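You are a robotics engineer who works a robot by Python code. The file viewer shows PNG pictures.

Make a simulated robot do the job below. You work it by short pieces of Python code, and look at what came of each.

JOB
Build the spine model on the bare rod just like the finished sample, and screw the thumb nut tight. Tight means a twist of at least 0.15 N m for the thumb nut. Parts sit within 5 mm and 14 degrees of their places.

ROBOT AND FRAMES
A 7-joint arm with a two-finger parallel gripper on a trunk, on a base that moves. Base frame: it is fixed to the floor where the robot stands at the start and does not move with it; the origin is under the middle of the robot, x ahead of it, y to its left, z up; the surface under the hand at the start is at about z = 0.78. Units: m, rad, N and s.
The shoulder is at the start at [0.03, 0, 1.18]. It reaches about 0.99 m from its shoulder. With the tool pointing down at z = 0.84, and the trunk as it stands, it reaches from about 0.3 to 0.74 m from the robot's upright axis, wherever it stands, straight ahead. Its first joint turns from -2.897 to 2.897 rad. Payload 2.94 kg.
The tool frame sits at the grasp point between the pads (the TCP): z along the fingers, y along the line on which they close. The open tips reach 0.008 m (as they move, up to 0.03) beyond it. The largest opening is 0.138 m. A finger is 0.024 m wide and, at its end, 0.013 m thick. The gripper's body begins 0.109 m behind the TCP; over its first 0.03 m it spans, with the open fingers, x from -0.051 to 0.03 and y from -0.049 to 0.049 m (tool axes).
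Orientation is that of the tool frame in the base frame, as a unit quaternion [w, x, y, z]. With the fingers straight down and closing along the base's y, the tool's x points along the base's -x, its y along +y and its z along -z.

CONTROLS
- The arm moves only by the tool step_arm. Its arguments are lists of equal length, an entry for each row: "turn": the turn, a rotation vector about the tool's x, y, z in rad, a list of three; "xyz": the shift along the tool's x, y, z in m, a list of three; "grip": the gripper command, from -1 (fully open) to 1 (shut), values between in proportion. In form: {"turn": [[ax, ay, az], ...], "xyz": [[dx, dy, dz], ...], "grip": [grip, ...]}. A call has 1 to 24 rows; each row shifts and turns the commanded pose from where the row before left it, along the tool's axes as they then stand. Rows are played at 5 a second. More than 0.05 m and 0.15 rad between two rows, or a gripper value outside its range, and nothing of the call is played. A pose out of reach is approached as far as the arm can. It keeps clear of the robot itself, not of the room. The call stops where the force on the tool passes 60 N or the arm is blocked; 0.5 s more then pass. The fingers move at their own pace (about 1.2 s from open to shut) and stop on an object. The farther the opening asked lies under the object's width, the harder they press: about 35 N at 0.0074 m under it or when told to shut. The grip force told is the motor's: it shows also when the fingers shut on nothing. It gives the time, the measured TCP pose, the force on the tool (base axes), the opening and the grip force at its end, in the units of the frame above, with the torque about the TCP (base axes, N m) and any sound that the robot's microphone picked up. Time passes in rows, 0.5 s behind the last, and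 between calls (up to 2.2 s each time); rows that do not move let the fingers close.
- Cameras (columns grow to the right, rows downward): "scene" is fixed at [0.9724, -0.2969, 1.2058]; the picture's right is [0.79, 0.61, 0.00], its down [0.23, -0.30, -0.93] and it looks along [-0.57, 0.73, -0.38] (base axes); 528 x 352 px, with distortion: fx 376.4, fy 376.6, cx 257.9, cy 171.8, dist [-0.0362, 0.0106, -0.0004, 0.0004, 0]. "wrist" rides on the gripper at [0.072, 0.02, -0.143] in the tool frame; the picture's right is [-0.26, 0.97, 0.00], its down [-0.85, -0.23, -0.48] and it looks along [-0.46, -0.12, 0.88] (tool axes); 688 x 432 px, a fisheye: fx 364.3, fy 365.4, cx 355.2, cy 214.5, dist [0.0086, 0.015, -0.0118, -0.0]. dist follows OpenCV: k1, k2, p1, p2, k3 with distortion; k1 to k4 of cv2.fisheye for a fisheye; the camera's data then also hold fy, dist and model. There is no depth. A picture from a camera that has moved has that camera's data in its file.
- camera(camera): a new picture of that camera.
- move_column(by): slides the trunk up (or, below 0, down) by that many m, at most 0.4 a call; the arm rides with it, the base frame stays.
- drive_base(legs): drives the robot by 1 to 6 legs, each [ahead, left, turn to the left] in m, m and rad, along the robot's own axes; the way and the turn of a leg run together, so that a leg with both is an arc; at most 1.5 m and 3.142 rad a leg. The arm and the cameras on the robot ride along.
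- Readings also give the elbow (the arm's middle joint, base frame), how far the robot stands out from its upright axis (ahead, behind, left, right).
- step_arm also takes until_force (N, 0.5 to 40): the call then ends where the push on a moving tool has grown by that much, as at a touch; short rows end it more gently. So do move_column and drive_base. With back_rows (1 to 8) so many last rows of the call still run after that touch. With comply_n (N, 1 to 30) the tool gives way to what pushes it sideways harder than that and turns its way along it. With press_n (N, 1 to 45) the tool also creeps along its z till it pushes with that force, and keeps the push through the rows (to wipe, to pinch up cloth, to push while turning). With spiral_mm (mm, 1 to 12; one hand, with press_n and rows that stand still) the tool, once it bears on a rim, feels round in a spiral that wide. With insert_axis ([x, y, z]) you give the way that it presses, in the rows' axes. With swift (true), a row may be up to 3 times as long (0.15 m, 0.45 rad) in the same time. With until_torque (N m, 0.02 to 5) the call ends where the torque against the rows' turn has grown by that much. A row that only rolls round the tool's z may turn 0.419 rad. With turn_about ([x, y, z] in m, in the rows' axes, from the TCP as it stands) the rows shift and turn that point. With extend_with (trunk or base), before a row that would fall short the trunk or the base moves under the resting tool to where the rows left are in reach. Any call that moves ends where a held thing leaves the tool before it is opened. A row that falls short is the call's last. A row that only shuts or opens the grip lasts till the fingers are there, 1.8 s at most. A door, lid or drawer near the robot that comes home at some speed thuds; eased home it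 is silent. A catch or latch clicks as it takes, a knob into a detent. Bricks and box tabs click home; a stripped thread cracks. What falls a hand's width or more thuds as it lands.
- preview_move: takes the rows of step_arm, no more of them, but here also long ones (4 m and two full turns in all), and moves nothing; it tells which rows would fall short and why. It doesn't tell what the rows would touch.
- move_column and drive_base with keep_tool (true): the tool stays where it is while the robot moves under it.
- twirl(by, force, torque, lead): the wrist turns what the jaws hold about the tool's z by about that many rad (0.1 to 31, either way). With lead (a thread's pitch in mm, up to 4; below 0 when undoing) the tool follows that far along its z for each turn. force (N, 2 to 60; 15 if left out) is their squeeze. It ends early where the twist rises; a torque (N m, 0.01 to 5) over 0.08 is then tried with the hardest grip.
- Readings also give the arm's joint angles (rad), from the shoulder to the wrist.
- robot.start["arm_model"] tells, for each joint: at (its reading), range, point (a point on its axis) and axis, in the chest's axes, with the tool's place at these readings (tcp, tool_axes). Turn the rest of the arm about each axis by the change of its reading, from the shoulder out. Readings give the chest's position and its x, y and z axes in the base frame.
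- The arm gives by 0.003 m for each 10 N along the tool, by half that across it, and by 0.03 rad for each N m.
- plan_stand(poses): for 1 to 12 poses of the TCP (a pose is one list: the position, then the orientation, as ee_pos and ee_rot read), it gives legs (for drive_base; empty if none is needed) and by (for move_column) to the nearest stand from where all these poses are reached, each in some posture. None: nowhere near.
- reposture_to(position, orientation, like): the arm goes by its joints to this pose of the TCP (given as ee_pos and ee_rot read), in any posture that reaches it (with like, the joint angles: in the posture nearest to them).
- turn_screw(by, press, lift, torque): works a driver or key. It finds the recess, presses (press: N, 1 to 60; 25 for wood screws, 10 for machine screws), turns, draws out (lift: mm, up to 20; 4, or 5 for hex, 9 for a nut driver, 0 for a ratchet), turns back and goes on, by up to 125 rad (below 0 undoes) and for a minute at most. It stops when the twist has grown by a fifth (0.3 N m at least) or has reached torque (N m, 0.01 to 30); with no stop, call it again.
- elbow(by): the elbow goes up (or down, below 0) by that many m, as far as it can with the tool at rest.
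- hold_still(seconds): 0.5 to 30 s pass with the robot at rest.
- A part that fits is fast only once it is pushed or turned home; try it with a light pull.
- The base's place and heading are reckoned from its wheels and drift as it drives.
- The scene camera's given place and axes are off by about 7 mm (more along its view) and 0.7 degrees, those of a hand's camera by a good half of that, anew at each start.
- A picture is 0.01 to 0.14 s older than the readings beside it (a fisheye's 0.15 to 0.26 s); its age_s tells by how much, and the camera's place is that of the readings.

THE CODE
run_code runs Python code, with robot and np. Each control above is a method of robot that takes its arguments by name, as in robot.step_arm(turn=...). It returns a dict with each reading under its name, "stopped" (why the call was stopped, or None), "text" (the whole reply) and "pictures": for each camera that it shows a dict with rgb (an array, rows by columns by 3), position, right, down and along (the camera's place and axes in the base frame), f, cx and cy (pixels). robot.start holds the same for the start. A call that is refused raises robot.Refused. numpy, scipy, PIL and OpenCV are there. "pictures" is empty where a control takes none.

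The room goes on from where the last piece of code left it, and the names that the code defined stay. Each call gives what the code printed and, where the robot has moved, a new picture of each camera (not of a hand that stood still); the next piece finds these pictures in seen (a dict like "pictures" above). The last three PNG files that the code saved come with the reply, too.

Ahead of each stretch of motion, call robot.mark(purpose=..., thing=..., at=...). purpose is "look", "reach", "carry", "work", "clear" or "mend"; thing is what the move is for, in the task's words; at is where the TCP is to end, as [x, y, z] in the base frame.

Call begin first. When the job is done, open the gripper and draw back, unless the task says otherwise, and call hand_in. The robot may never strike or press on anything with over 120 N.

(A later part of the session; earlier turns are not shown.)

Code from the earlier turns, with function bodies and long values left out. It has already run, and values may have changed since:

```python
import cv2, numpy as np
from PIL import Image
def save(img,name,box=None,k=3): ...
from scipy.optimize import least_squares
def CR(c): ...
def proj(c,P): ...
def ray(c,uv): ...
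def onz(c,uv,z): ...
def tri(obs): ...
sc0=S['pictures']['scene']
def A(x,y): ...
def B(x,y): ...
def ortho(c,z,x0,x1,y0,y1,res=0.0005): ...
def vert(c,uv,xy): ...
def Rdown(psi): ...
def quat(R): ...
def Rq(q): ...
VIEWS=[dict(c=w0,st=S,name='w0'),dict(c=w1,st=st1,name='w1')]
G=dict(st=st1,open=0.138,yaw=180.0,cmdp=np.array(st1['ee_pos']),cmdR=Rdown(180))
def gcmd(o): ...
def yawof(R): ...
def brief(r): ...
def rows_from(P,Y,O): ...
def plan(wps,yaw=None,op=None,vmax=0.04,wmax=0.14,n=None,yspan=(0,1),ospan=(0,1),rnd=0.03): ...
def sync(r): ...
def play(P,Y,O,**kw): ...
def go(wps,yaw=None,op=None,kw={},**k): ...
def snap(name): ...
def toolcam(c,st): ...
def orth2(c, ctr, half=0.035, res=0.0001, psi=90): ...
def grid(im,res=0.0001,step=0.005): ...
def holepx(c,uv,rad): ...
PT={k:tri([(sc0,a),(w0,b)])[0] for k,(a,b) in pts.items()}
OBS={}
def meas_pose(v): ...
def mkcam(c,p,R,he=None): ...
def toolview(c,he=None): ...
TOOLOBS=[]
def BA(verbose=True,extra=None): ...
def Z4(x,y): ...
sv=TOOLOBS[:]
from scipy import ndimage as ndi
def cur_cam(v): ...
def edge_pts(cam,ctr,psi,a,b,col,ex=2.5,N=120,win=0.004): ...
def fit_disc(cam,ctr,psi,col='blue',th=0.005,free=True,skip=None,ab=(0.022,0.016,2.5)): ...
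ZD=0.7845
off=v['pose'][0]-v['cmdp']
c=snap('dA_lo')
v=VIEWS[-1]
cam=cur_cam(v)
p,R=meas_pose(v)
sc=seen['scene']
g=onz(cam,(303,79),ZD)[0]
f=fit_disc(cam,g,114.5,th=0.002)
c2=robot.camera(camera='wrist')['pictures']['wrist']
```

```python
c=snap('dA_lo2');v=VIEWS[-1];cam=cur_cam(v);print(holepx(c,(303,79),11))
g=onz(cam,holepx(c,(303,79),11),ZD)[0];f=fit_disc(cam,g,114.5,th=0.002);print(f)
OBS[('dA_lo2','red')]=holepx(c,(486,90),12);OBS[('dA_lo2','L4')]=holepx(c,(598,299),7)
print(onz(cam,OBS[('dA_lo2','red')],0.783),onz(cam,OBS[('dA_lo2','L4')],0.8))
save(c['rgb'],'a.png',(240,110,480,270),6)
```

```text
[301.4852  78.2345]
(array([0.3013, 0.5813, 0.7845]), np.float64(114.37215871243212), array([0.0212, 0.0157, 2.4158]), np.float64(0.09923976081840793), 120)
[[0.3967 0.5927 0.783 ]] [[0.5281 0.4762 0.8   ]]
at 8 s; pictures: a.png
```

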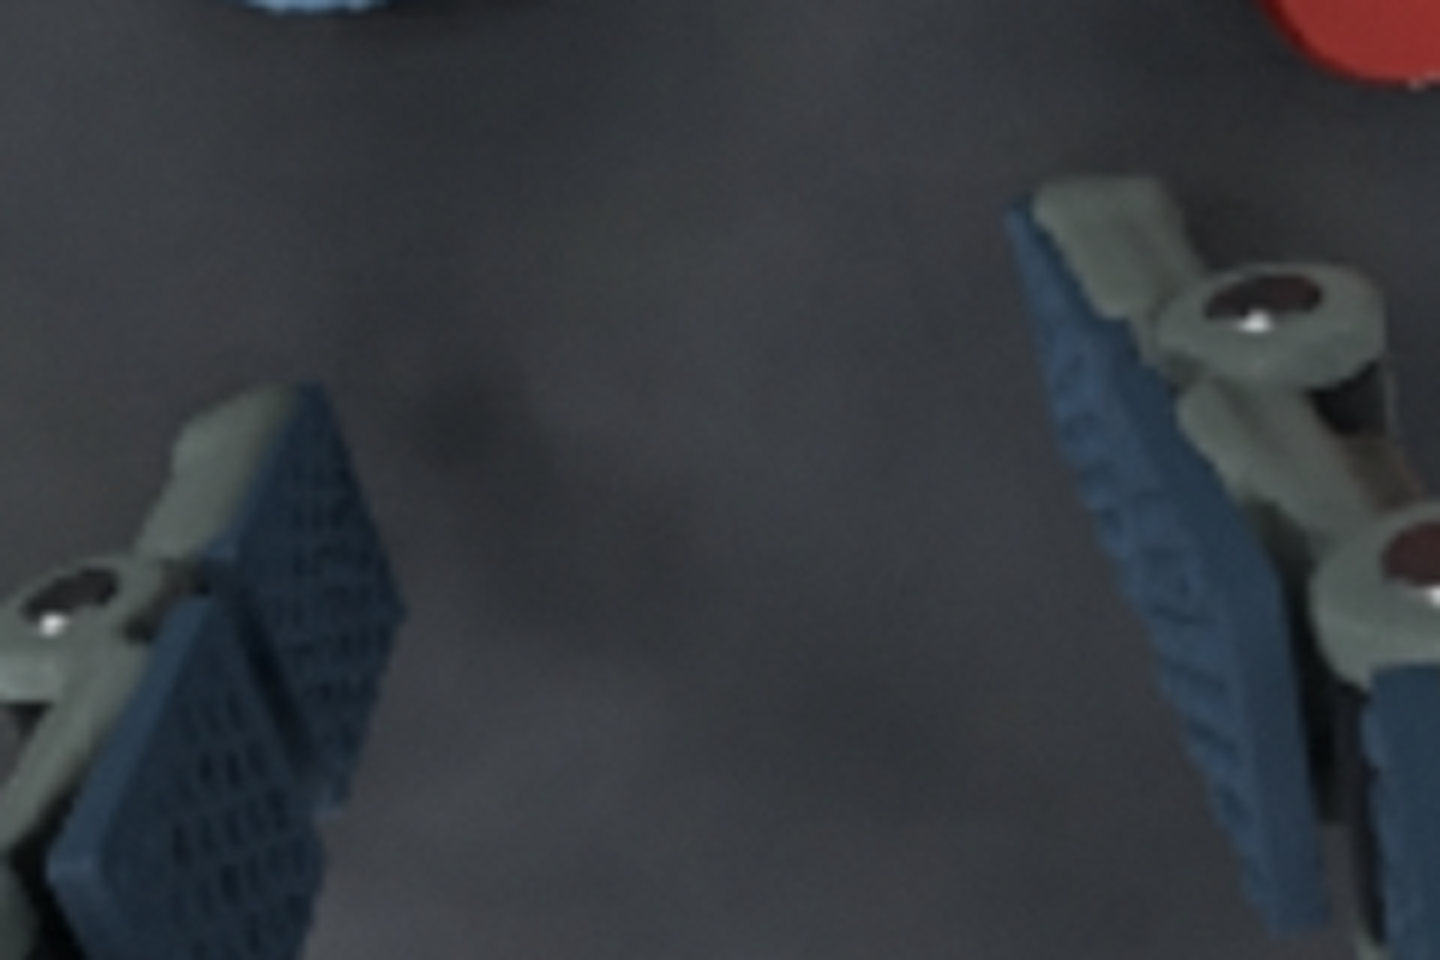

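```python
def Z6(x,y): return np.array(((x+.5)/6-.5+240,(y+.5)/6-.5+110))
TOOLOBS[:]=sv+[(Z6(320,382),0.012,-0.030,'o60'),(Z6(1004,212),0.012,0.030,'o60'),(Z6(407,613),-0.012,-0.030,'o60')]
BA()
def rel(v,ctr):
    p,R=v.get('pose') or meas_pose(v);return R.T@(np.array(ctr)-p)
v=VIEWS[-1];cam=cur_cam(v);f=fit_disc(cam,f[0],114.5,th=0.002);print(f)
tgt=G['cmdp']+np.r_[(f[0]-v['pose'][0])[:2],-0.005]
robot.mark(purpose='reach',thing='first blue disc',at=[float(tgt[0]),float(tgt[1]),0.81])
r=go([tgt],yaw=114.5,vmax=0.025)
c=snap('dA_lo3');v=VIEWS[-1];cam=cur_cam(v);p,R=meas_pose(v);print(p,yawof(R))
f=fit_disc(cam,f[0],114.5,th=0.002);print(f,rel(v,f[0]))
Image.fromarray(grid(orth2(cam,[p[0],p[1],ZD],psi=yawof(R),half=0.045))).save('a.png')
```

```text
w0 dpose [-0.6  0.8  0.2 -0.2  0.3 -0.4] rms 0.09 {}
w1 dpose [-0.3  0.2 -0.2  0.3  0.2  0.3] rms 0.14 {}
dA_hi dpose [ 0.2 -0.6  0.2 -0.2 -0.   0. ] rms 0.08 {}
dA_lo2 dpose [ 0.1  0.3 -0.1  0.1  0.  -0.3] rms 0.09 {}
tool o72 [ 0.3 -0.3]
tool o72 [-1.2 -0.5]
tool o72 [0.1 1.3]
tool o60 [ 0.3 -0.2]
tool o60 [-0.2 -0.7]
tool o60 [0.1 0.9]
HE [-1.45 -0.74  0.02 -3.14 -0.93  4.65] sd [0.67 0.54 3.   2.11 2.73 3.89] {'o60': np.float64(0.03133051385537859), 'o72': np.float64(0.0305526046318409)}
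L1 [0.5616 0.1412 0.754 ]
L2 [0.6295 0.3799 0.8003]
L3 [0.3941 0.4049 0.8009]
L4 [0.5259 0.4779 0.8011]
L5 [0.6542 0.2162 0.8142]
dA [0.3345 0.5351 0.784 ]
dB [0.6565 0.5304 0.7842]
dC [0.4132 0.2706 0.7842]
dD [0.5369 0.0694 0.7842]
dE [0.6537 0.0788 0.7842]
red [0.3952 0.5931 0.7842]
code11:29: RuntimeWarning: overflow encountered in power
  d=Q-x[:2];p=d@rt;q=d@up;k=(np.abs(p/a)**ex+np.abs(q/b)**ex)**(1/ex);ds.append(np.hypot(p,q)*(1-1/k))
code11:29: RuntimeWarning: divide by zero encountered in divide
  d=Q-x[:2];p=d@rt;q=d@up;k=(np.abs(p/a)**ex+np.abs(q/b)**ex)**(1/ex);ds.append(np.hypot(p,q)*(1-1/k))
(array([0.3003, 0.5812, 0.7845]), np.float64(114.5708483113754), array([0.0212, 0.0157, 2.4161]), np.float64(0.09916736561930815), 120)
t 8.7 p [0.2995 0.582  0.8244] yaw 114.34 zax [ 0.0044 -0.0005 -1.    ] F [0.0, 0.1, 0.4] M [-0.01, -0.03, -0.03] open 0.06 gf 0.0 stop None 
   q [-0.833, 0.759, 0.145, 2.082, -0.332, 0.321, 2.402] elbow [0.244, 0.4477, 1.4212] chest [0.035, 0.246, 1.1797]
    ["joints allow a turn about the tool's z of: [1.92, -6.109]"]
    meas-cmd mm [0.2057 1.8196 1.4   ]
[0.2997 0.5821 0.8247] 114.35955363806785
code11:18: RuntimeWarning: invalid value encountered in divide
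  w=np.clip(d-0.5*d[i],0,None);lab,_=ndi.label(w>0);w=w*(lab==lab[i]);out.append((t,(w[:,None]*uv).sum(0)/w.sum(),g[max(i-15,0)]-g[min(i+15,80)]))
(array([0.2968, 0.5869, 0.7845]), np.float64(113.91378043045594), array([0.0215, 0.0154, 2.4108]), np.float64(0.1040664395380988), 120) [ 0.0057 -0.0008  0.0402]
at 9 s; pictures: scene, wrist, a.png
```

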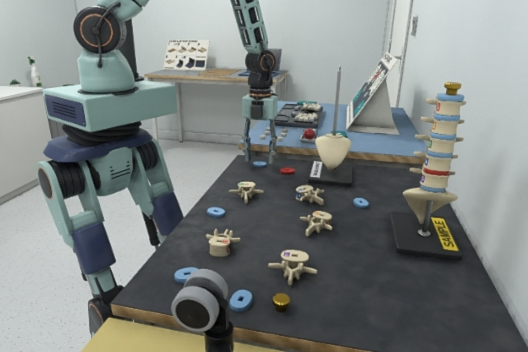

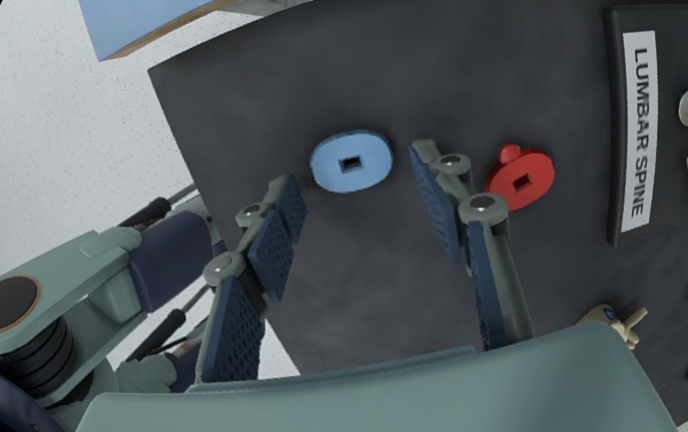

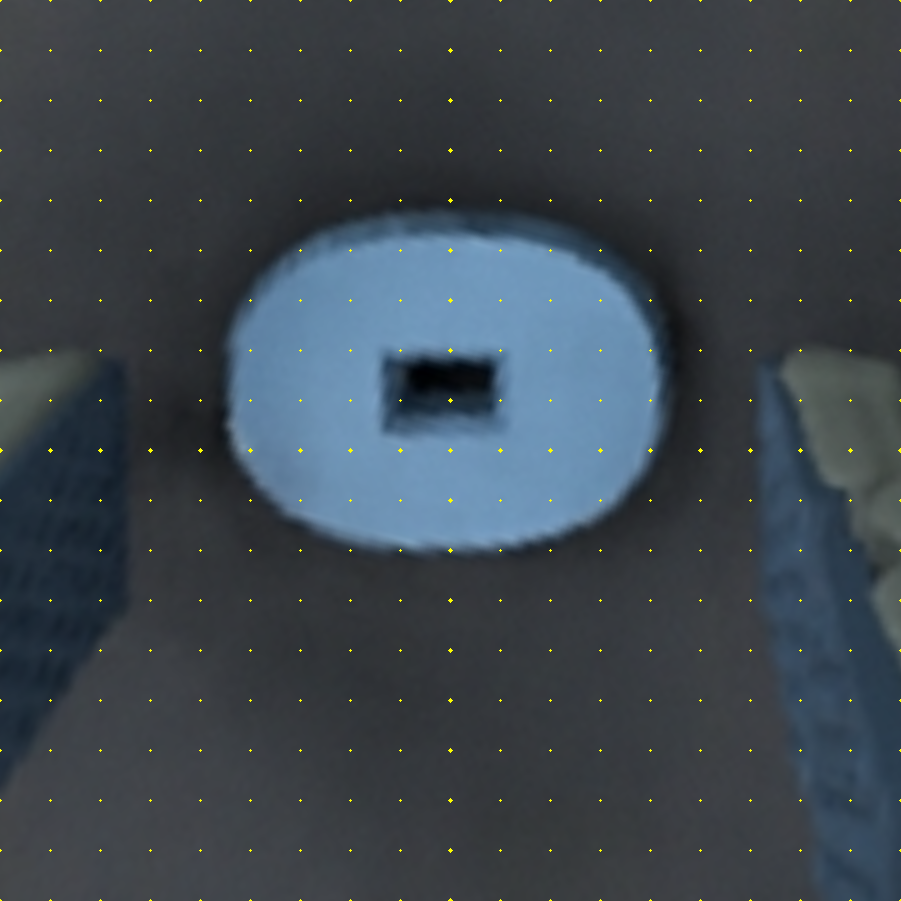

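```python
print('red in last',fit_disc(cam,[0.3958,0.5932,ZD],131,'red',th=0.004,free=False,skip=lambda t:60<t<120 or t<20 or t>330)[:2], onz(cam,holepx(c,(521,181),11),0.784))
rr=robot.camera(camera='wrist');print(rr['text']);print(rr.keys())
c=snap('dA_lo4');v=VIEWS[-1];cam=cur_cam(v);p,R=meas_pose(v);print(p,yawof(R),c['age_s'])
f=fit_disc(cam,f[0],114.5,th=0.002);print(f,rel(v,f[0]),onz(cam,holepx(c,(521,181),11),0.784))
```

```text
red in last (array([0.3962, 0.594 , 0.7845]), np.float64(129.55456809586485)) [[0.3964 0.5939 0.784 ]]
taken
dict_keys(['stopped', 'text', 'taken', 'pictures'])
[0.2997 0.5821 0.8247] 114.35955363806785 0.174
(array([0.2967, 0.5869, 0.7845]), np.float64(113.6392422475098), array([0.0215, 0.0154, 2.4212]), np.float64(0.11489805837121643), 120) [ 0.0057 -0.0008  0.0402] [[0.3964 0.5939 0.784 ]]
at 9 s; pictures: none, as the robot has not moved
```

```python
d=f[0]-p
xy=G['cmdp'][:2]+d[:2]; z0=G['cmdp'][2]
zs=z0-np.array([0.003,0.006,0.009,0.011,0.0125,0.014,0.0155,0.017,0.0185,0.020])
P=np.array([np.r_[G['cmdp'][:2]+(xy-G['cmdp'][:2])*min(1,(i+1)/3),z] for i,z in enumerate(zs)])
r=play(P,np.full(len(P),114.2),np.full(len(P),0.060),until_force=2.5)
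c=snap('dA_touch');v=VIEWS[-1];cam=cur_cam(v);p,R=meas_pose(v);print(p,yawof(R))
f=fit_disc(cam,f[0],114.5,th=0.002);print(f,rel(v,f[0]))
```

```text
t 10.8 p [0.2964 0.5851 0.8095] yaw 114.34 zax [ 0.0017 -0.0011 -1.    ] F [0.5, -0.5, 0.8] M [0.0, -0.02, -0.01] open 0.06 gf 0.0 stop stopped in row 8: the force on the tool changed by as much as was asked; the commanded pose now lies on the row's line, as far along as the tool got 
   q [-0.855, 0.799, 0.131, 2.063, -0.33, 0.297, 2.41] elbow [0.2437, 0.4611, 1.4053] chest [0.035, 0.2461, 1.1797]
    ["joints allow a turn about the tool's z of: [1.92, -6.109]", "stopped in row 8: the force on the tool changed by as much as was asked; the commanded pose now lies on the row's line, as far along as the tool got"]
    meas-cmd mm [0. 0. 0.]
[0.2963 0.5856 0.8092] 114.35386678643007
(array([0.2963, 0.5856, 0.7845]), np.float64(114.27078701689085), array([0.0214, 0.0153, 2.3959]), np.float64(0.09086078004304138), 120) [ 0.0001 -0.      0.0247]
at 11 s; pictures: scene, wrist
```

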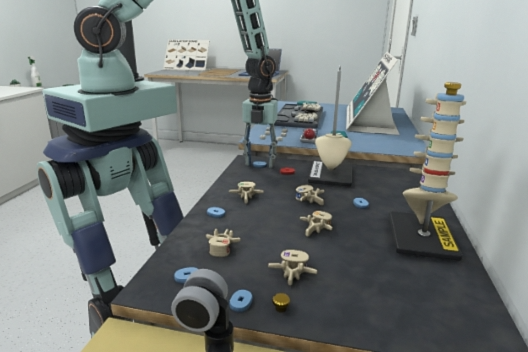

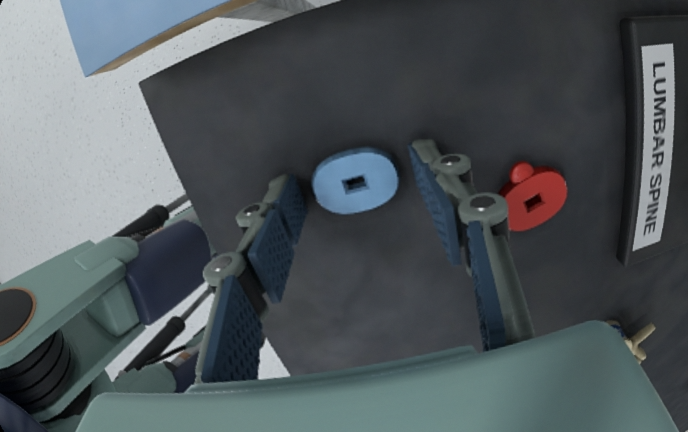

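```python
ZTOUCH=0.8092
def grip(o,dz=0.0,n=3):
    P=np.array([G['cmdp']+np.array([0,0,dz])]*n);return play(P,np.full(n,G['yaw']),np.full(n,o))
r=grip(0.040,0.001,3)
c=snap('dA_grip');v=VIEWS[-1];cam=cur_cam(v);p,R=meas_pose(v)
f=fit_disc(cam,f[0],114.5,th=0.002,skip=lambda t:abs((t+90)%180-90)<25);print(f,rel(v,f[0]))
if 0.040<r['opening']<0.047:
    robot.mark(purpose='carry',thing='first blue disc',at=[0.501,0.676,0.99])
    r=go([G['cmdp']+[0,0,0.06],[0.425,0.615,1.145]],yaw=115.4,vmax=0.045)
    c=snap('rod1')
```

```text
t 11.6 p [0.2965 0.5861 0.81  ] yaw 114.34 zax [ 0.0017 -0.0011 -1.    ] F [0.2, -0.3, 0.2] M [0.02, 0.02, 0.02] open 0.0449 gf 16.2 stop None 
   q [-0.855, 0.796, 0.131, 2.065, -0.328, 0.298, 2.409] elbow [0.2436, 0.4622, 1.4094] chest [0.035, 0.2461, 1.1797]
    ['mean force: [0.05, -0.01, -0.01]', "joints allow a turn about the tool's z of: [1.92, -6.109]"]
    meas-cmd mm [ 0.1  1.  -0.5]
(array([0.2964, 0.5864, 0.7845]), np.float64(113.47935787604553), array([0.0217, 0.0153, 2.3377]), np.float64(0.09312309034449909), 86) [ 0.0004 -0.0002  0.0252]
t 14.3 p [0.4264 0.6159 1.1437] yaw 115.32 zax [-0.0034  0.0021 -1.    ] F [0.1, -0.8, -0.3] M [0.0, 0.02, -0.01] open 0.0449 gf 16.9 stop None 
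   q [-0.569, 0.424, 0.307, 1.487, -0.129, 1.25, 2.019] elbow [0.208, 0.3505, 1.4939] chest [0.035, 0.2461, 1.1799]
    ["joints allow a turn about the tool's z of: [1.047, -5.585]"]
    meas-cmd mm [ 1.4  0.9 -1.3]
at 14 s; pictures: scene, wrist
```

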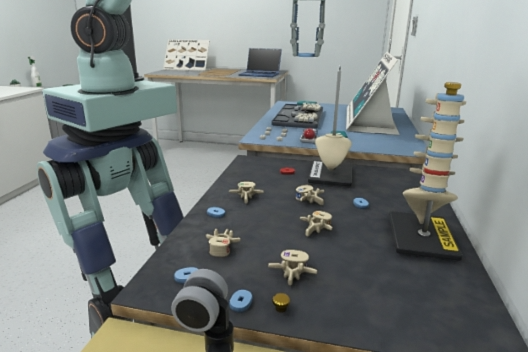

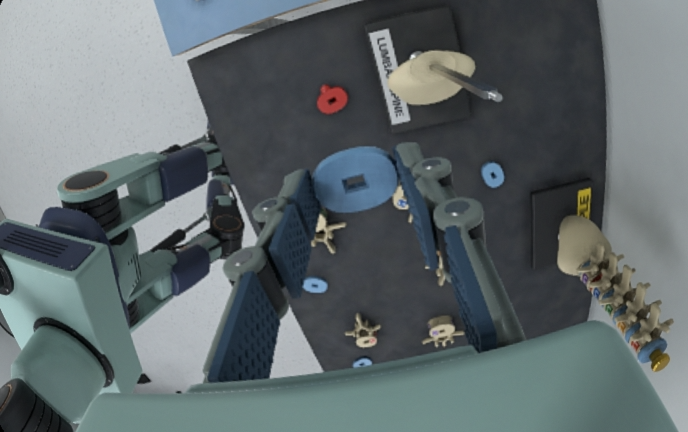

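```python
c=VIEWS[-1]['c']
save(c['rgb'],'a.png',(380,35,520,125),9)
save(c['rgb'],'b.png',(545,200,688,380),7)
save(seen['scene']['rgb'],'c.png',(280,10,360,100),10)
```

```text
at 14 s; pictures: a.png, b.png, c.png
```

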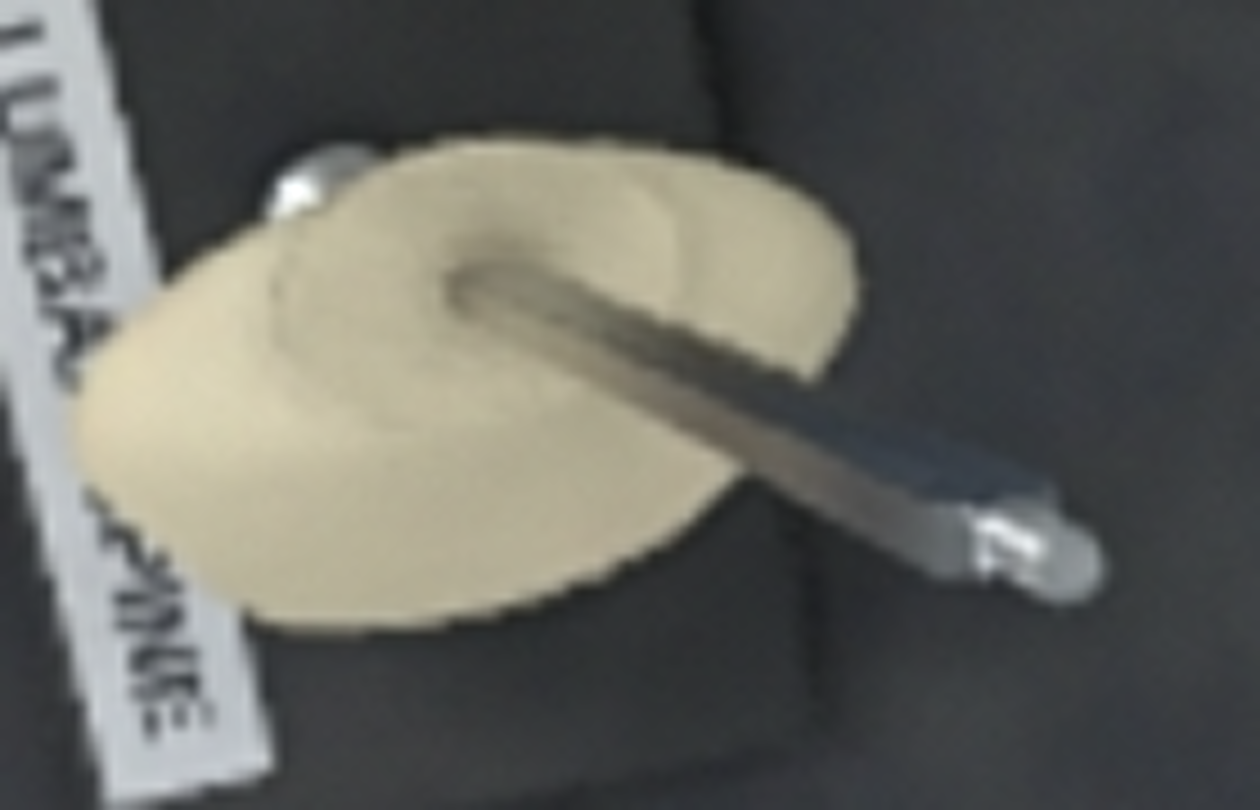

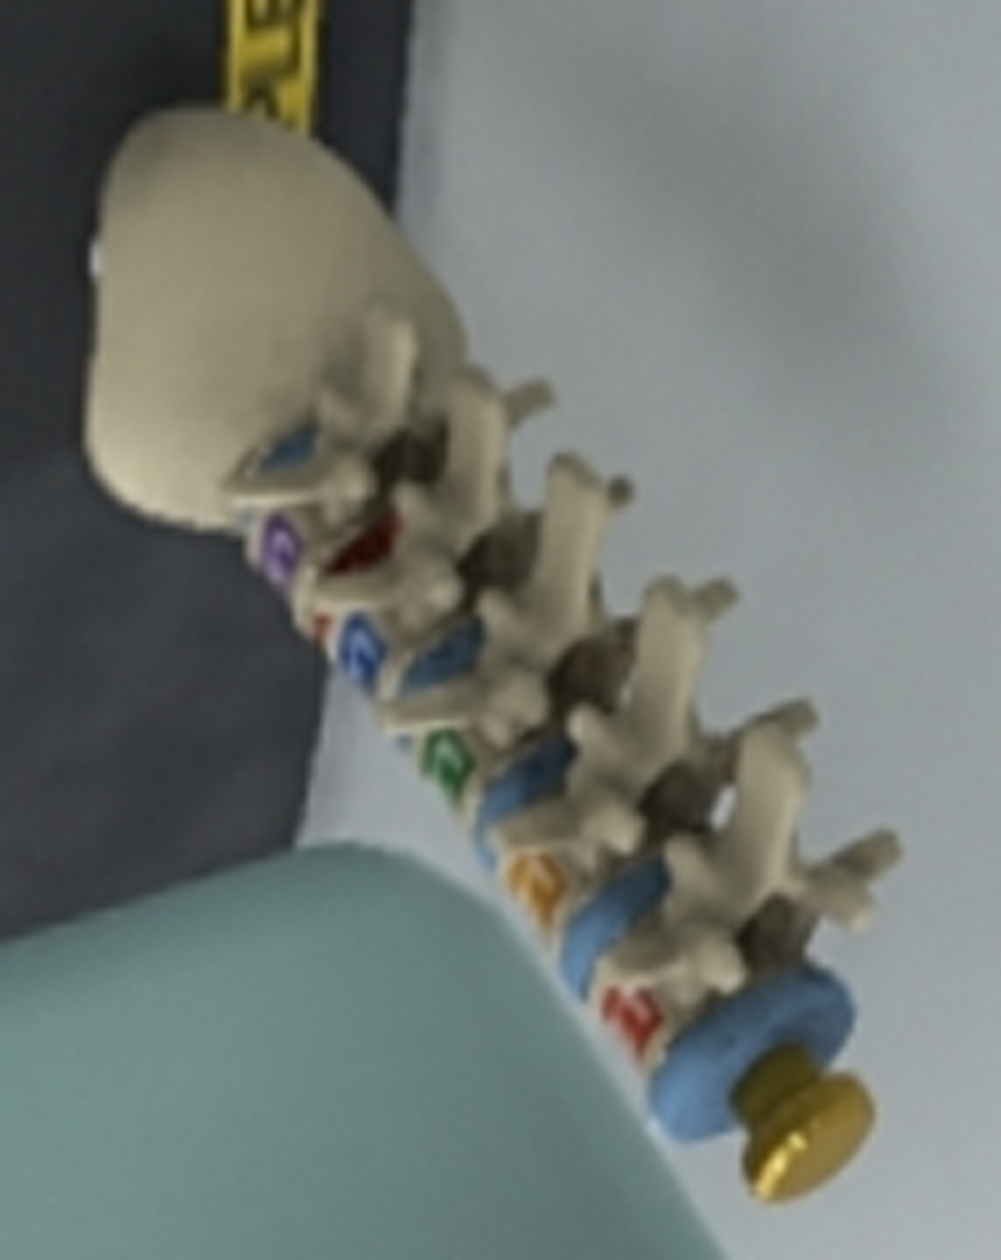

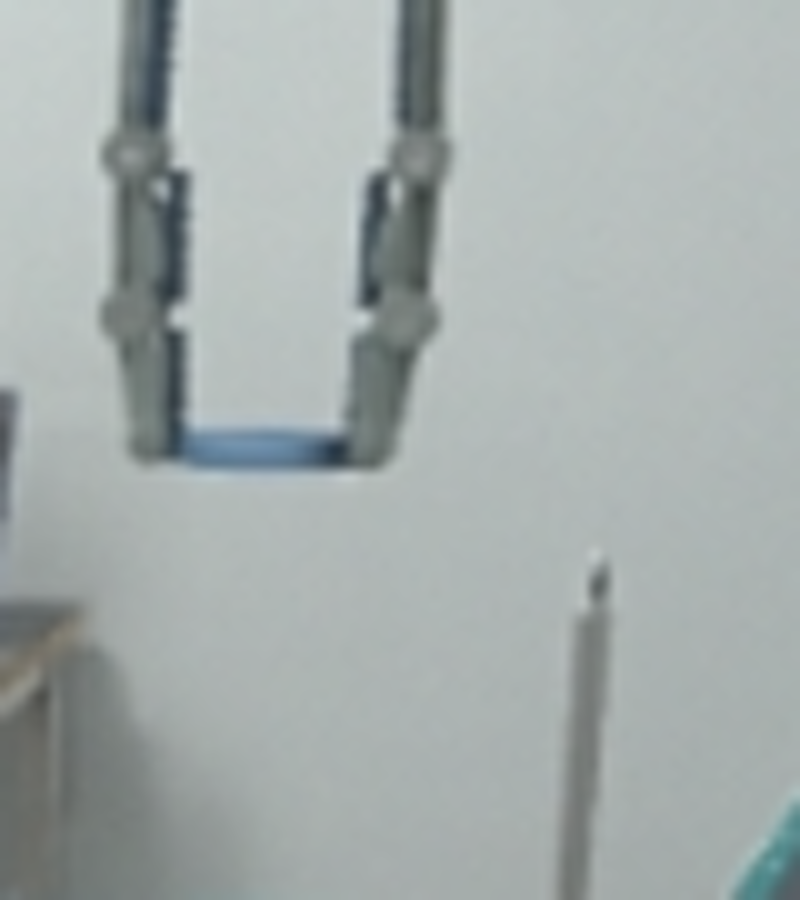

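```python
def ZZ(x,y,x0,y0,k): return np.array(((x+.5)/k-.5+x0,(y+.5)/k-.5+y0))
v=VIEWS[-1]
def addobs(v,keys,show=True):
    cam=cur_cam(v);tiles=[]
    for k in keys:
        uv=proj(cam,PT[k])[0];d=np.linalg.norm(PT[k]-cam['position']);q=holepx(v['c'],uv,max(2.2,0.0068*364/d))
        if q is None or not np.all(np.isfinite(q)): continue
        print(k,uv.round(1),(q-uv).round(1))
        if np.linalg.norm(q-uv)<3: OBS[(v['name'],k)]=q
PT['L1']=np.array([0.527,0.161,0.801]);PT['L5']=np.array([0.667,0.211,0.801])
addobs(v,['red','dB','dC','L1','L5'])
VN={v['name']:v for v in VIEWS}
OBS[('w1','base')]=ZZ(851,775,300,90,5);OBS[('rod1','base')]=ZZ(487,287,380,35,9);PT['base']=np.array([0.5,0.676,0.893])
save(VN['dA_hi']['c']['rgb'],'a.png',(590,0,688,50),10)
Z=BA()
tipuv=ZZ(1068,567,380,35,9)
print(vert(v['cam'],tipuv,PT['base'][:2]), tri([(v['cam'],tipuv),(sc0,ZZ(597,558,280,10,10))]))
```

```text
red [330.9  99.7] [0.9 0.4]
dB [492.3 174.5] [0.6 0.4]
dC [313.7 284.9] [0.6 0.5]
L1 [364.7 341.1] [1.5 0.3]
L5 [440.4 330.9] [ 1.1 -0. ]
w0 dpose [-0.7  0.3  0.4 -0.1  0.2 -0.1] rms 0.09 {}
w1 dpose [-0.1  0.3 -0.2  0.3  0.1  0.3] rms 0.12 {}
dA_hi dpose [ 0.4 -0.7  0.2 -0.3 -0.1  0.1] rms 0.08 {}
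dA_lo2 dpose [ 0.1  0.3 -0.1  0.1  0.1 -0.3] rms 0.09 {}
rod1 dpose [-0.3  0.1 -0.   0.2  0.2 -0.1] rms 0.05 {}
tool o72 [ 0.3 -0.3]
tool o72 [-1.1 -0.6]
tool o72 [0.1 1.3]
tool o60 [ 0.3 -0.2]
tool o60 [-0.1 -0.8]
tool o60 [0.2 0.9]
HE [-1.7  -0.56  0.02 -3.82  0.45  4.31] sd [0.6  0.48 3.   1.8  2.22 3.56] {'o60': np.float64(0.031230787160943272), 'o72': np.float64(0.030452055474268862)}
L1 [0.529  0.1595 0.799 ]
L2 [0.63   0.379  0.7993]
L3 [0.3942 0.4043 0.8001]
L4 [0.5262 0.4773 0.8003]
L5 [0.6683 0.2109 0.8   ]
base [0.5004 0.6711 0.8902]
dA [0.3346 0.5347 0.783 ]
dB [0.6572 0.5298 0.7832]
dC [0.4133 0.2696 0.7832]
dD [0.5373 0.0678 0.7831]
dE [0.6543 0.0773 0.7831]
red [0.3955 0.5928 0.7832]
[0.5003 0.671  1.0825] (array([0.5002, 0.6729, 1.0898]), [array([ 5.2, -0.8]), array([-1.1,  0.3])])
at 14 s; pictures: a.png
```

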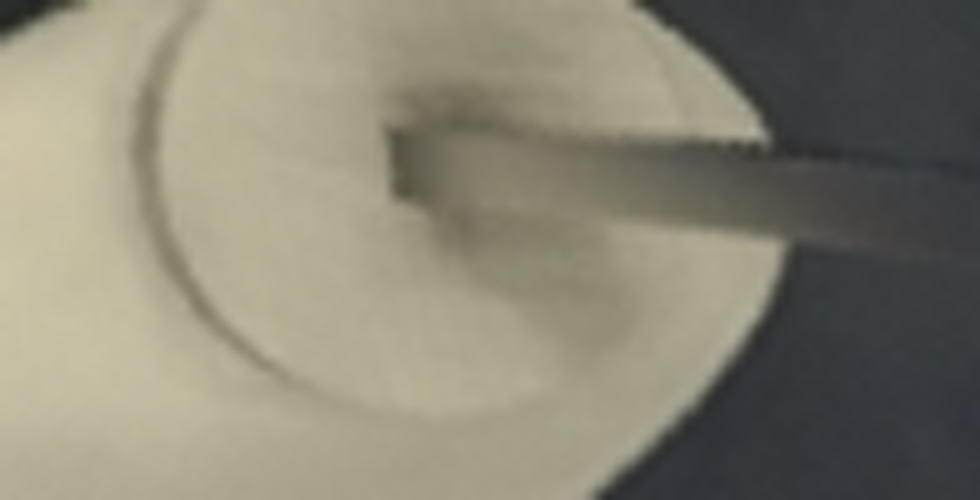

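```python
del OBS[('w1','base')],OBS[('rod1','base')]
PSI=115.4;XH=Rdown(PSI)[:,0];YH=Rdown(PSI)[:,1]
ROD=np.array([0.502,0.673,1.089])
tgt=ROD-0.028*XH+[0,0,0.0315+0.012]-np.array([0.001,0.001,0])
r=go([tgt],yaw=PSI,vmax=0.03)
c=snap('rod2')
save(c['rgb'],'a.png',(290,30,430,220),7)
```

```text
t 16.0 p [0.513  0.6458 1.1322] yaw 115.32 zax [-0.0017  0.0011 -1.    ] F [-0.7, -0.9, -0.7] M [-0.01, 0.01, 0.0] open 0.0449 gf 16.7 stop None 
   q [-0.583, 0.691, 0.265, 1.087, -0.169, 1.382, 1.95] elbow [0.2706, 0.3942, 1.4331] chest [0.035, 0.2461, 1.1799]
    ["joints allow a turn about the tool's z of: [1.222, -5.411]"]
    meas-cmd mm [-0.0102 -0.9066 -0.3   ]
at 16 s; pictures: scene, wrist, a.png
```

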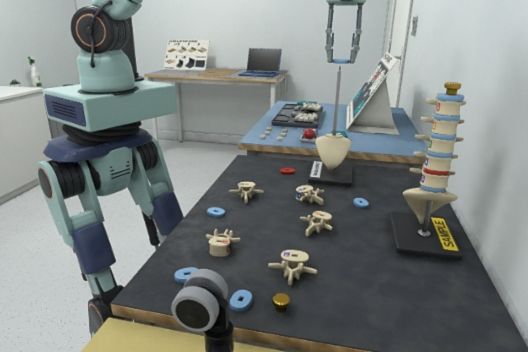

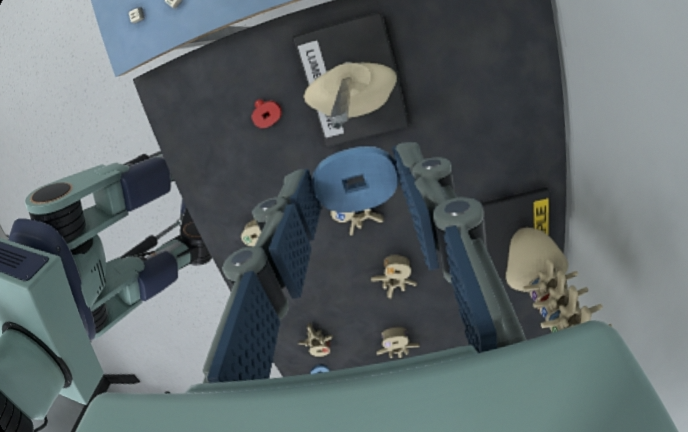

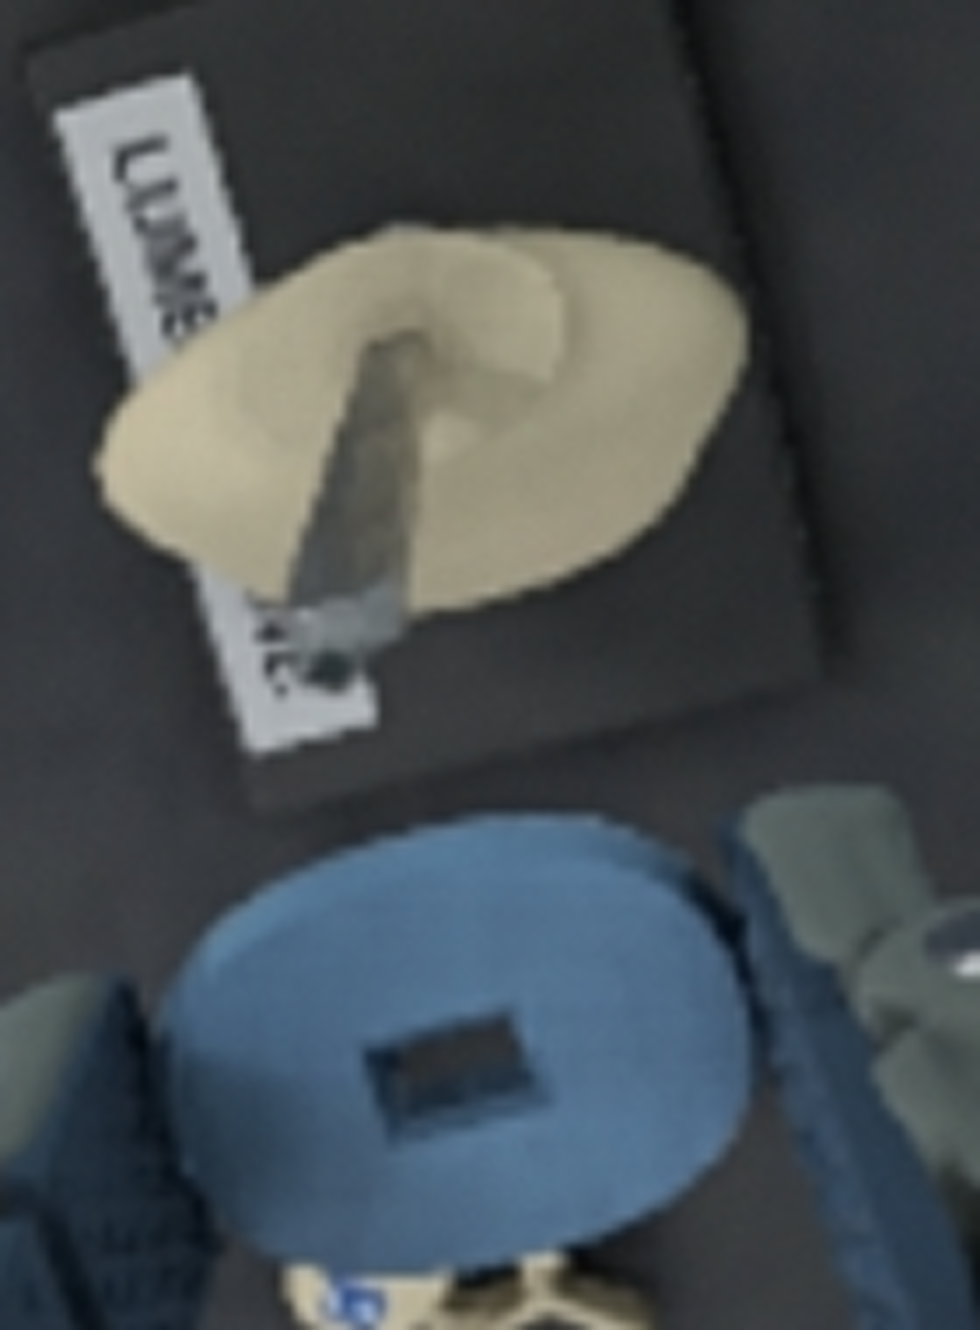

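```python
v=VIEWS[-1];addobs(v,['red','L2','L1','L5'])
VN={v['name']:v for v in VIEWS}
OBS[('rod1','tip')]=ZZ(1068,567,380,35,9);OBS[('rod2','tip')]=ZZ(334,668,290,30,7);PT['tip']=ROD.copy()
Z=BA()
save(VN['rod2']['c']['rgb'],'a.png',(318,68,362,140),16)
save(VN['rod1']['c']['rgb'],'b.png',(460,70,510,110),20)
```

```text
red [265.5 113.8] [0.  0.8]
L2 [396.7 270.4] [0. 1.]
L1 [319.1 349.9] [0.9 0.7]
L5 [394.5 341.8] [0.4 0.5]
w0 dpose [-1.2  0.1  0.6 -0.3  0.1  0.1] rms 0.09 {}
w1 dpose [-0.1  0.2 -0.1  0.2 -0.1  0.2] rms 0.14 {}
dA_hi dpose [ 0.4 -0.8  0.2 -0.4 -0.1  0.1] rms 0.08 {}
dA_lo2 dpose [ 0.   0.2 -0.1  0.1  0.1 -0.3] rms 0.09 {}
rod1 dpose [-0.  -0.2  0.1  0.3  0.2  0.2] rms 0.08 {}
rod2 dpose [-0.2  0.5 -0.4  0.2  0.  -0.5] rms 0.11 {}
tool o72 [ 0.3 -0.2]
tool o72 [-1.2 -0.7]
tool o72 [0.2 1.4]
tool o60 [ 0.3 -0.1]
tool o60 [-0.2 -0.9]
tool o60 [0.2 1. ]
HE [-1.78 -0.45  0.02 -3.99  1.36  2.36] sd [0.59 0.46 3.   1.76 1.94 3.13] {'o60': np.float64(0.03124179160583413), 'o72': np.float64(0.03045873640658798)}
L1 [0.529  0.1582 0.7981]
L2 [0.6293 0.3782 0.7998]
L3 [0.394  0.4039 0.7999]
L4 [0.5262 0.4767 0.8002]
L5 [0.6681 0.2098 0.7996]
dA [0.3346 0.5346 0.7828]
dB [0.6574 0.529  0.783 ]
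dC [0.4129 0.2691 0.783 ]
dD [0.5365 0.0669 0.783 ]
dE [0.6536 0.0762 0.783 ]
red [0.3956 0.5926 0.7831]
tip [0.4991 0.6708 1.0865]
at 16 s; pictures: a.png, b.png
```

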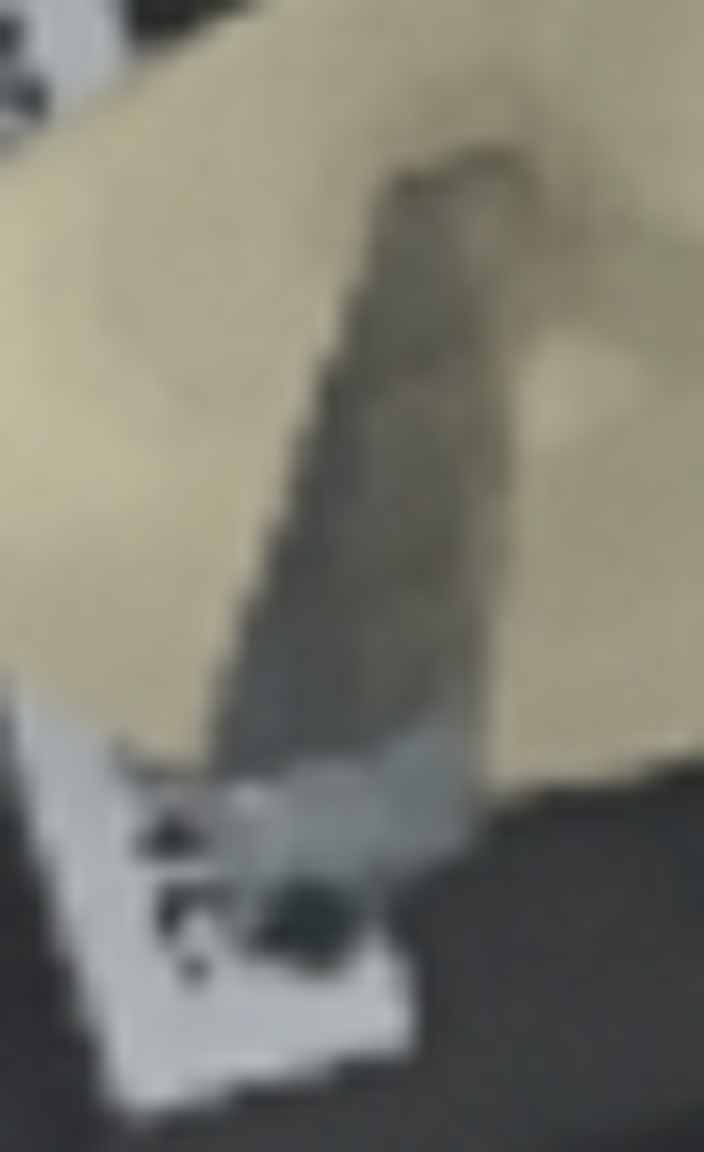

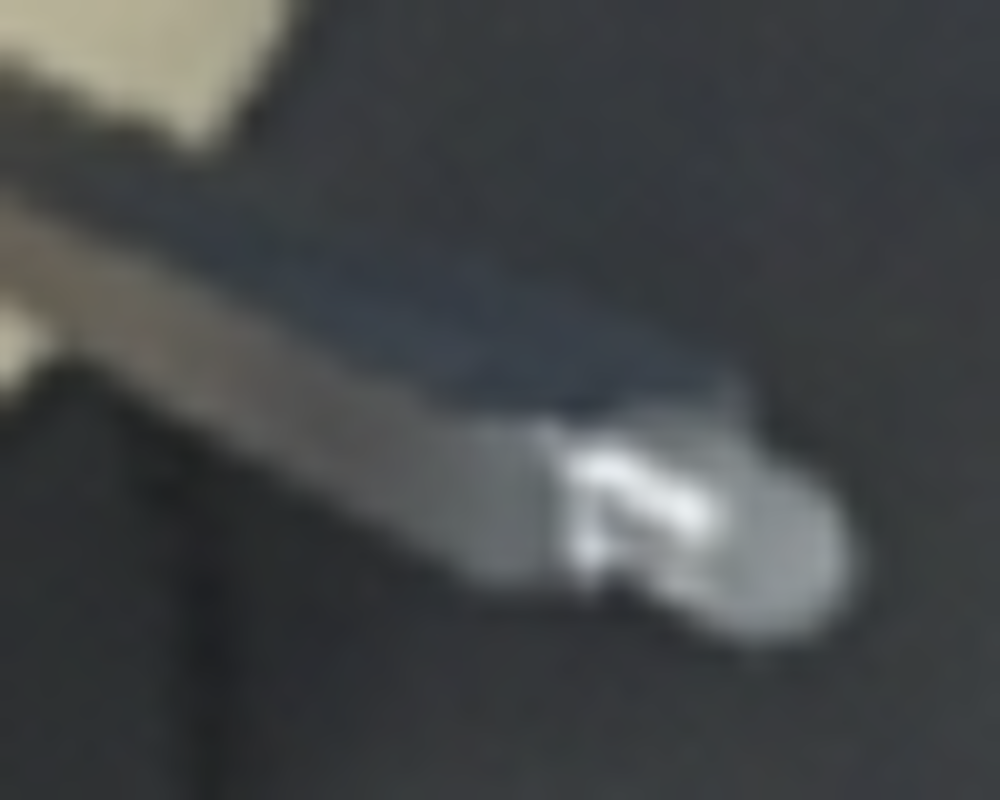

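```python
E=[('rod2',ZZ(x,y,318,68,16),1,-1) for x,y in [(384,195),(312,395),(250,600),(210,765)]]+[('rod2',ZZ(x,y,318,68,16),-1,1) for x,y in [(518,440),(497,620),(483,770)]]
E+=[('rod1',ZZ(x,y,460,70,20),-1,-1) for x,y in [(100,372),(300,485),(450,570)]]+[('rod1',ZZ(x,y,460,70,20),1,-1) for x,y in [(0,190),(200,292),(420,405)]]+[('rod1',ZZ(x,y,460,70,20),1,1) for x,y in [(30,58),(180,140),(735,385)]]
E+=[('dA_hi',ZZ(x,y,590,0,10),1,-1) for x,y in [(390,128),(760,150)]]+[('dA_hi',ZZ(x,y,590,0,10),-1,-1) for x,y in [(398,200),(790,240)]]
def rres(x):
    R=Rdown(x[2]);out=[]
    for n,uv,sx,sy in E:
        cam=VN[n]['cam'];r_=ray(cam,uv)[0,:2];r_/=np.linalg.norm(r_);d=x[:2]+sx*x[3]*R[:2,0]+sy*x[4]*R[:2,1]-cam['position'][:2]
        out.append((d[0]*r_[1]-d[1]*r_[0])*1000)
    return np.r_[out,(x[2]-115.4)/5]
s=least_squares(rres,[0.5,0.672,115.4,0.0025,0.0045],x_scale=[.001,.001,1,.001,.001]);print(s.x,s.fun.round(2))
RX=s.x
for n in ('rod1','rod2'): print(n,vert(VN[n]['cam'],OBS[(n,'tip')],RX[:2]))
def overlay(cam,lines,box,k,name=None):
    im=cv2.resize(cam['rgb'][box[1]:box[3],box[0]:box[2]],None,fx=k,fy=k,interpolation=cv2.INTER_CUBIC)
    for L in lines:
        uv=(proj(cam,L)-box[:2]+.5)*k-.5;cv2.polylines(im,[np.round(uv*8).astype(np.int32)],False,(255,0,255),1,cv2.LINE_AA,3)
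    if name: Image.fromarray(im).save(name)
    return im
def rodlines(xy,psi,b=0.0025,a=0.0045,z0=0.89,z1=1.074,zt=1.086,rs=0.0024):
    R=Rdown(psi);C=[np.r_[xy,0]+sx*b*R[:,0]+sy*a*R[:,1] for sx,sy in [(1,1),(1,-1),(-1,-1),(-1,1),(1,1)]]
    L=[np.array([c_+[0,0,z] for z in np.linspace(z0,z1,20)]) for c_ in C[:4]]+[np.array(C)+[0,0,z] for z in (z0,z1)]
    t=np.linspace(0,2*np.pi,30);L.append(np.c_[xy[0]+rs*np.cos(t),xy[1]+rs*np.sin(t),np.full(30,zt)]);return L
L=rodlines(RX[:2],RX[2],RX[3],RX[4])
overlay(VN['rod2']['cam'],L,(318,68,362,140),16,'a.png');overlay(VN['rod1']['cam'],L,(420,55,510,110),14,'b.png');overlay(VN['w1']['cam'],L,(450,230,540,350),8,'c.png');
# stand heading from the label
print([onz(VN['rod2']['cam'],[ZZ(55,113,290,30,7),ZZ(250,757,290,30,7),ZZ(190,73,290,30,7),ZZ(378,722,290,30,7)],0.789)])
q=onz(VN['rod2']['cam'],[ZZ(55,113,290,30,7),ZZ(250,757,290,30,7),ZZ(190,73,290,30,7),ZZ(378,722,290,30,7)],0.789)
print([np.degrees(np.arctan2(*(q[i]-q[i+1])[[1,0]])) for i in (0,2)])
```

```text
[  0.499    0.6708 115.0304   0.0026   0.0044] [ 0.15 -0.24 -0.08  0.34  0.06 -0.06 -0.01 -0.07 -0.14 -0.15  0.18  0.01 -0.1   0.52 -0.22 -0.28 -0.12  0.1   0.2   0.08 -0.07]
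rod1 [0.499  0.6708 1.0865]
rod2 [0.4991 0.6708 1.0866]
[array([[0.428 , 0.6932, 0.789 ],
       [0.4833, 0.5741, 0.789 ],
       [0.4517, 0.7042, 0.789 ],
       [0.507 , 0.5855, 0.789 ]])]
[np.float64(114.93343633379325), np.float64(114.99065321234878)]
at 16 s; pictures: a.png, b.png, c.png
```

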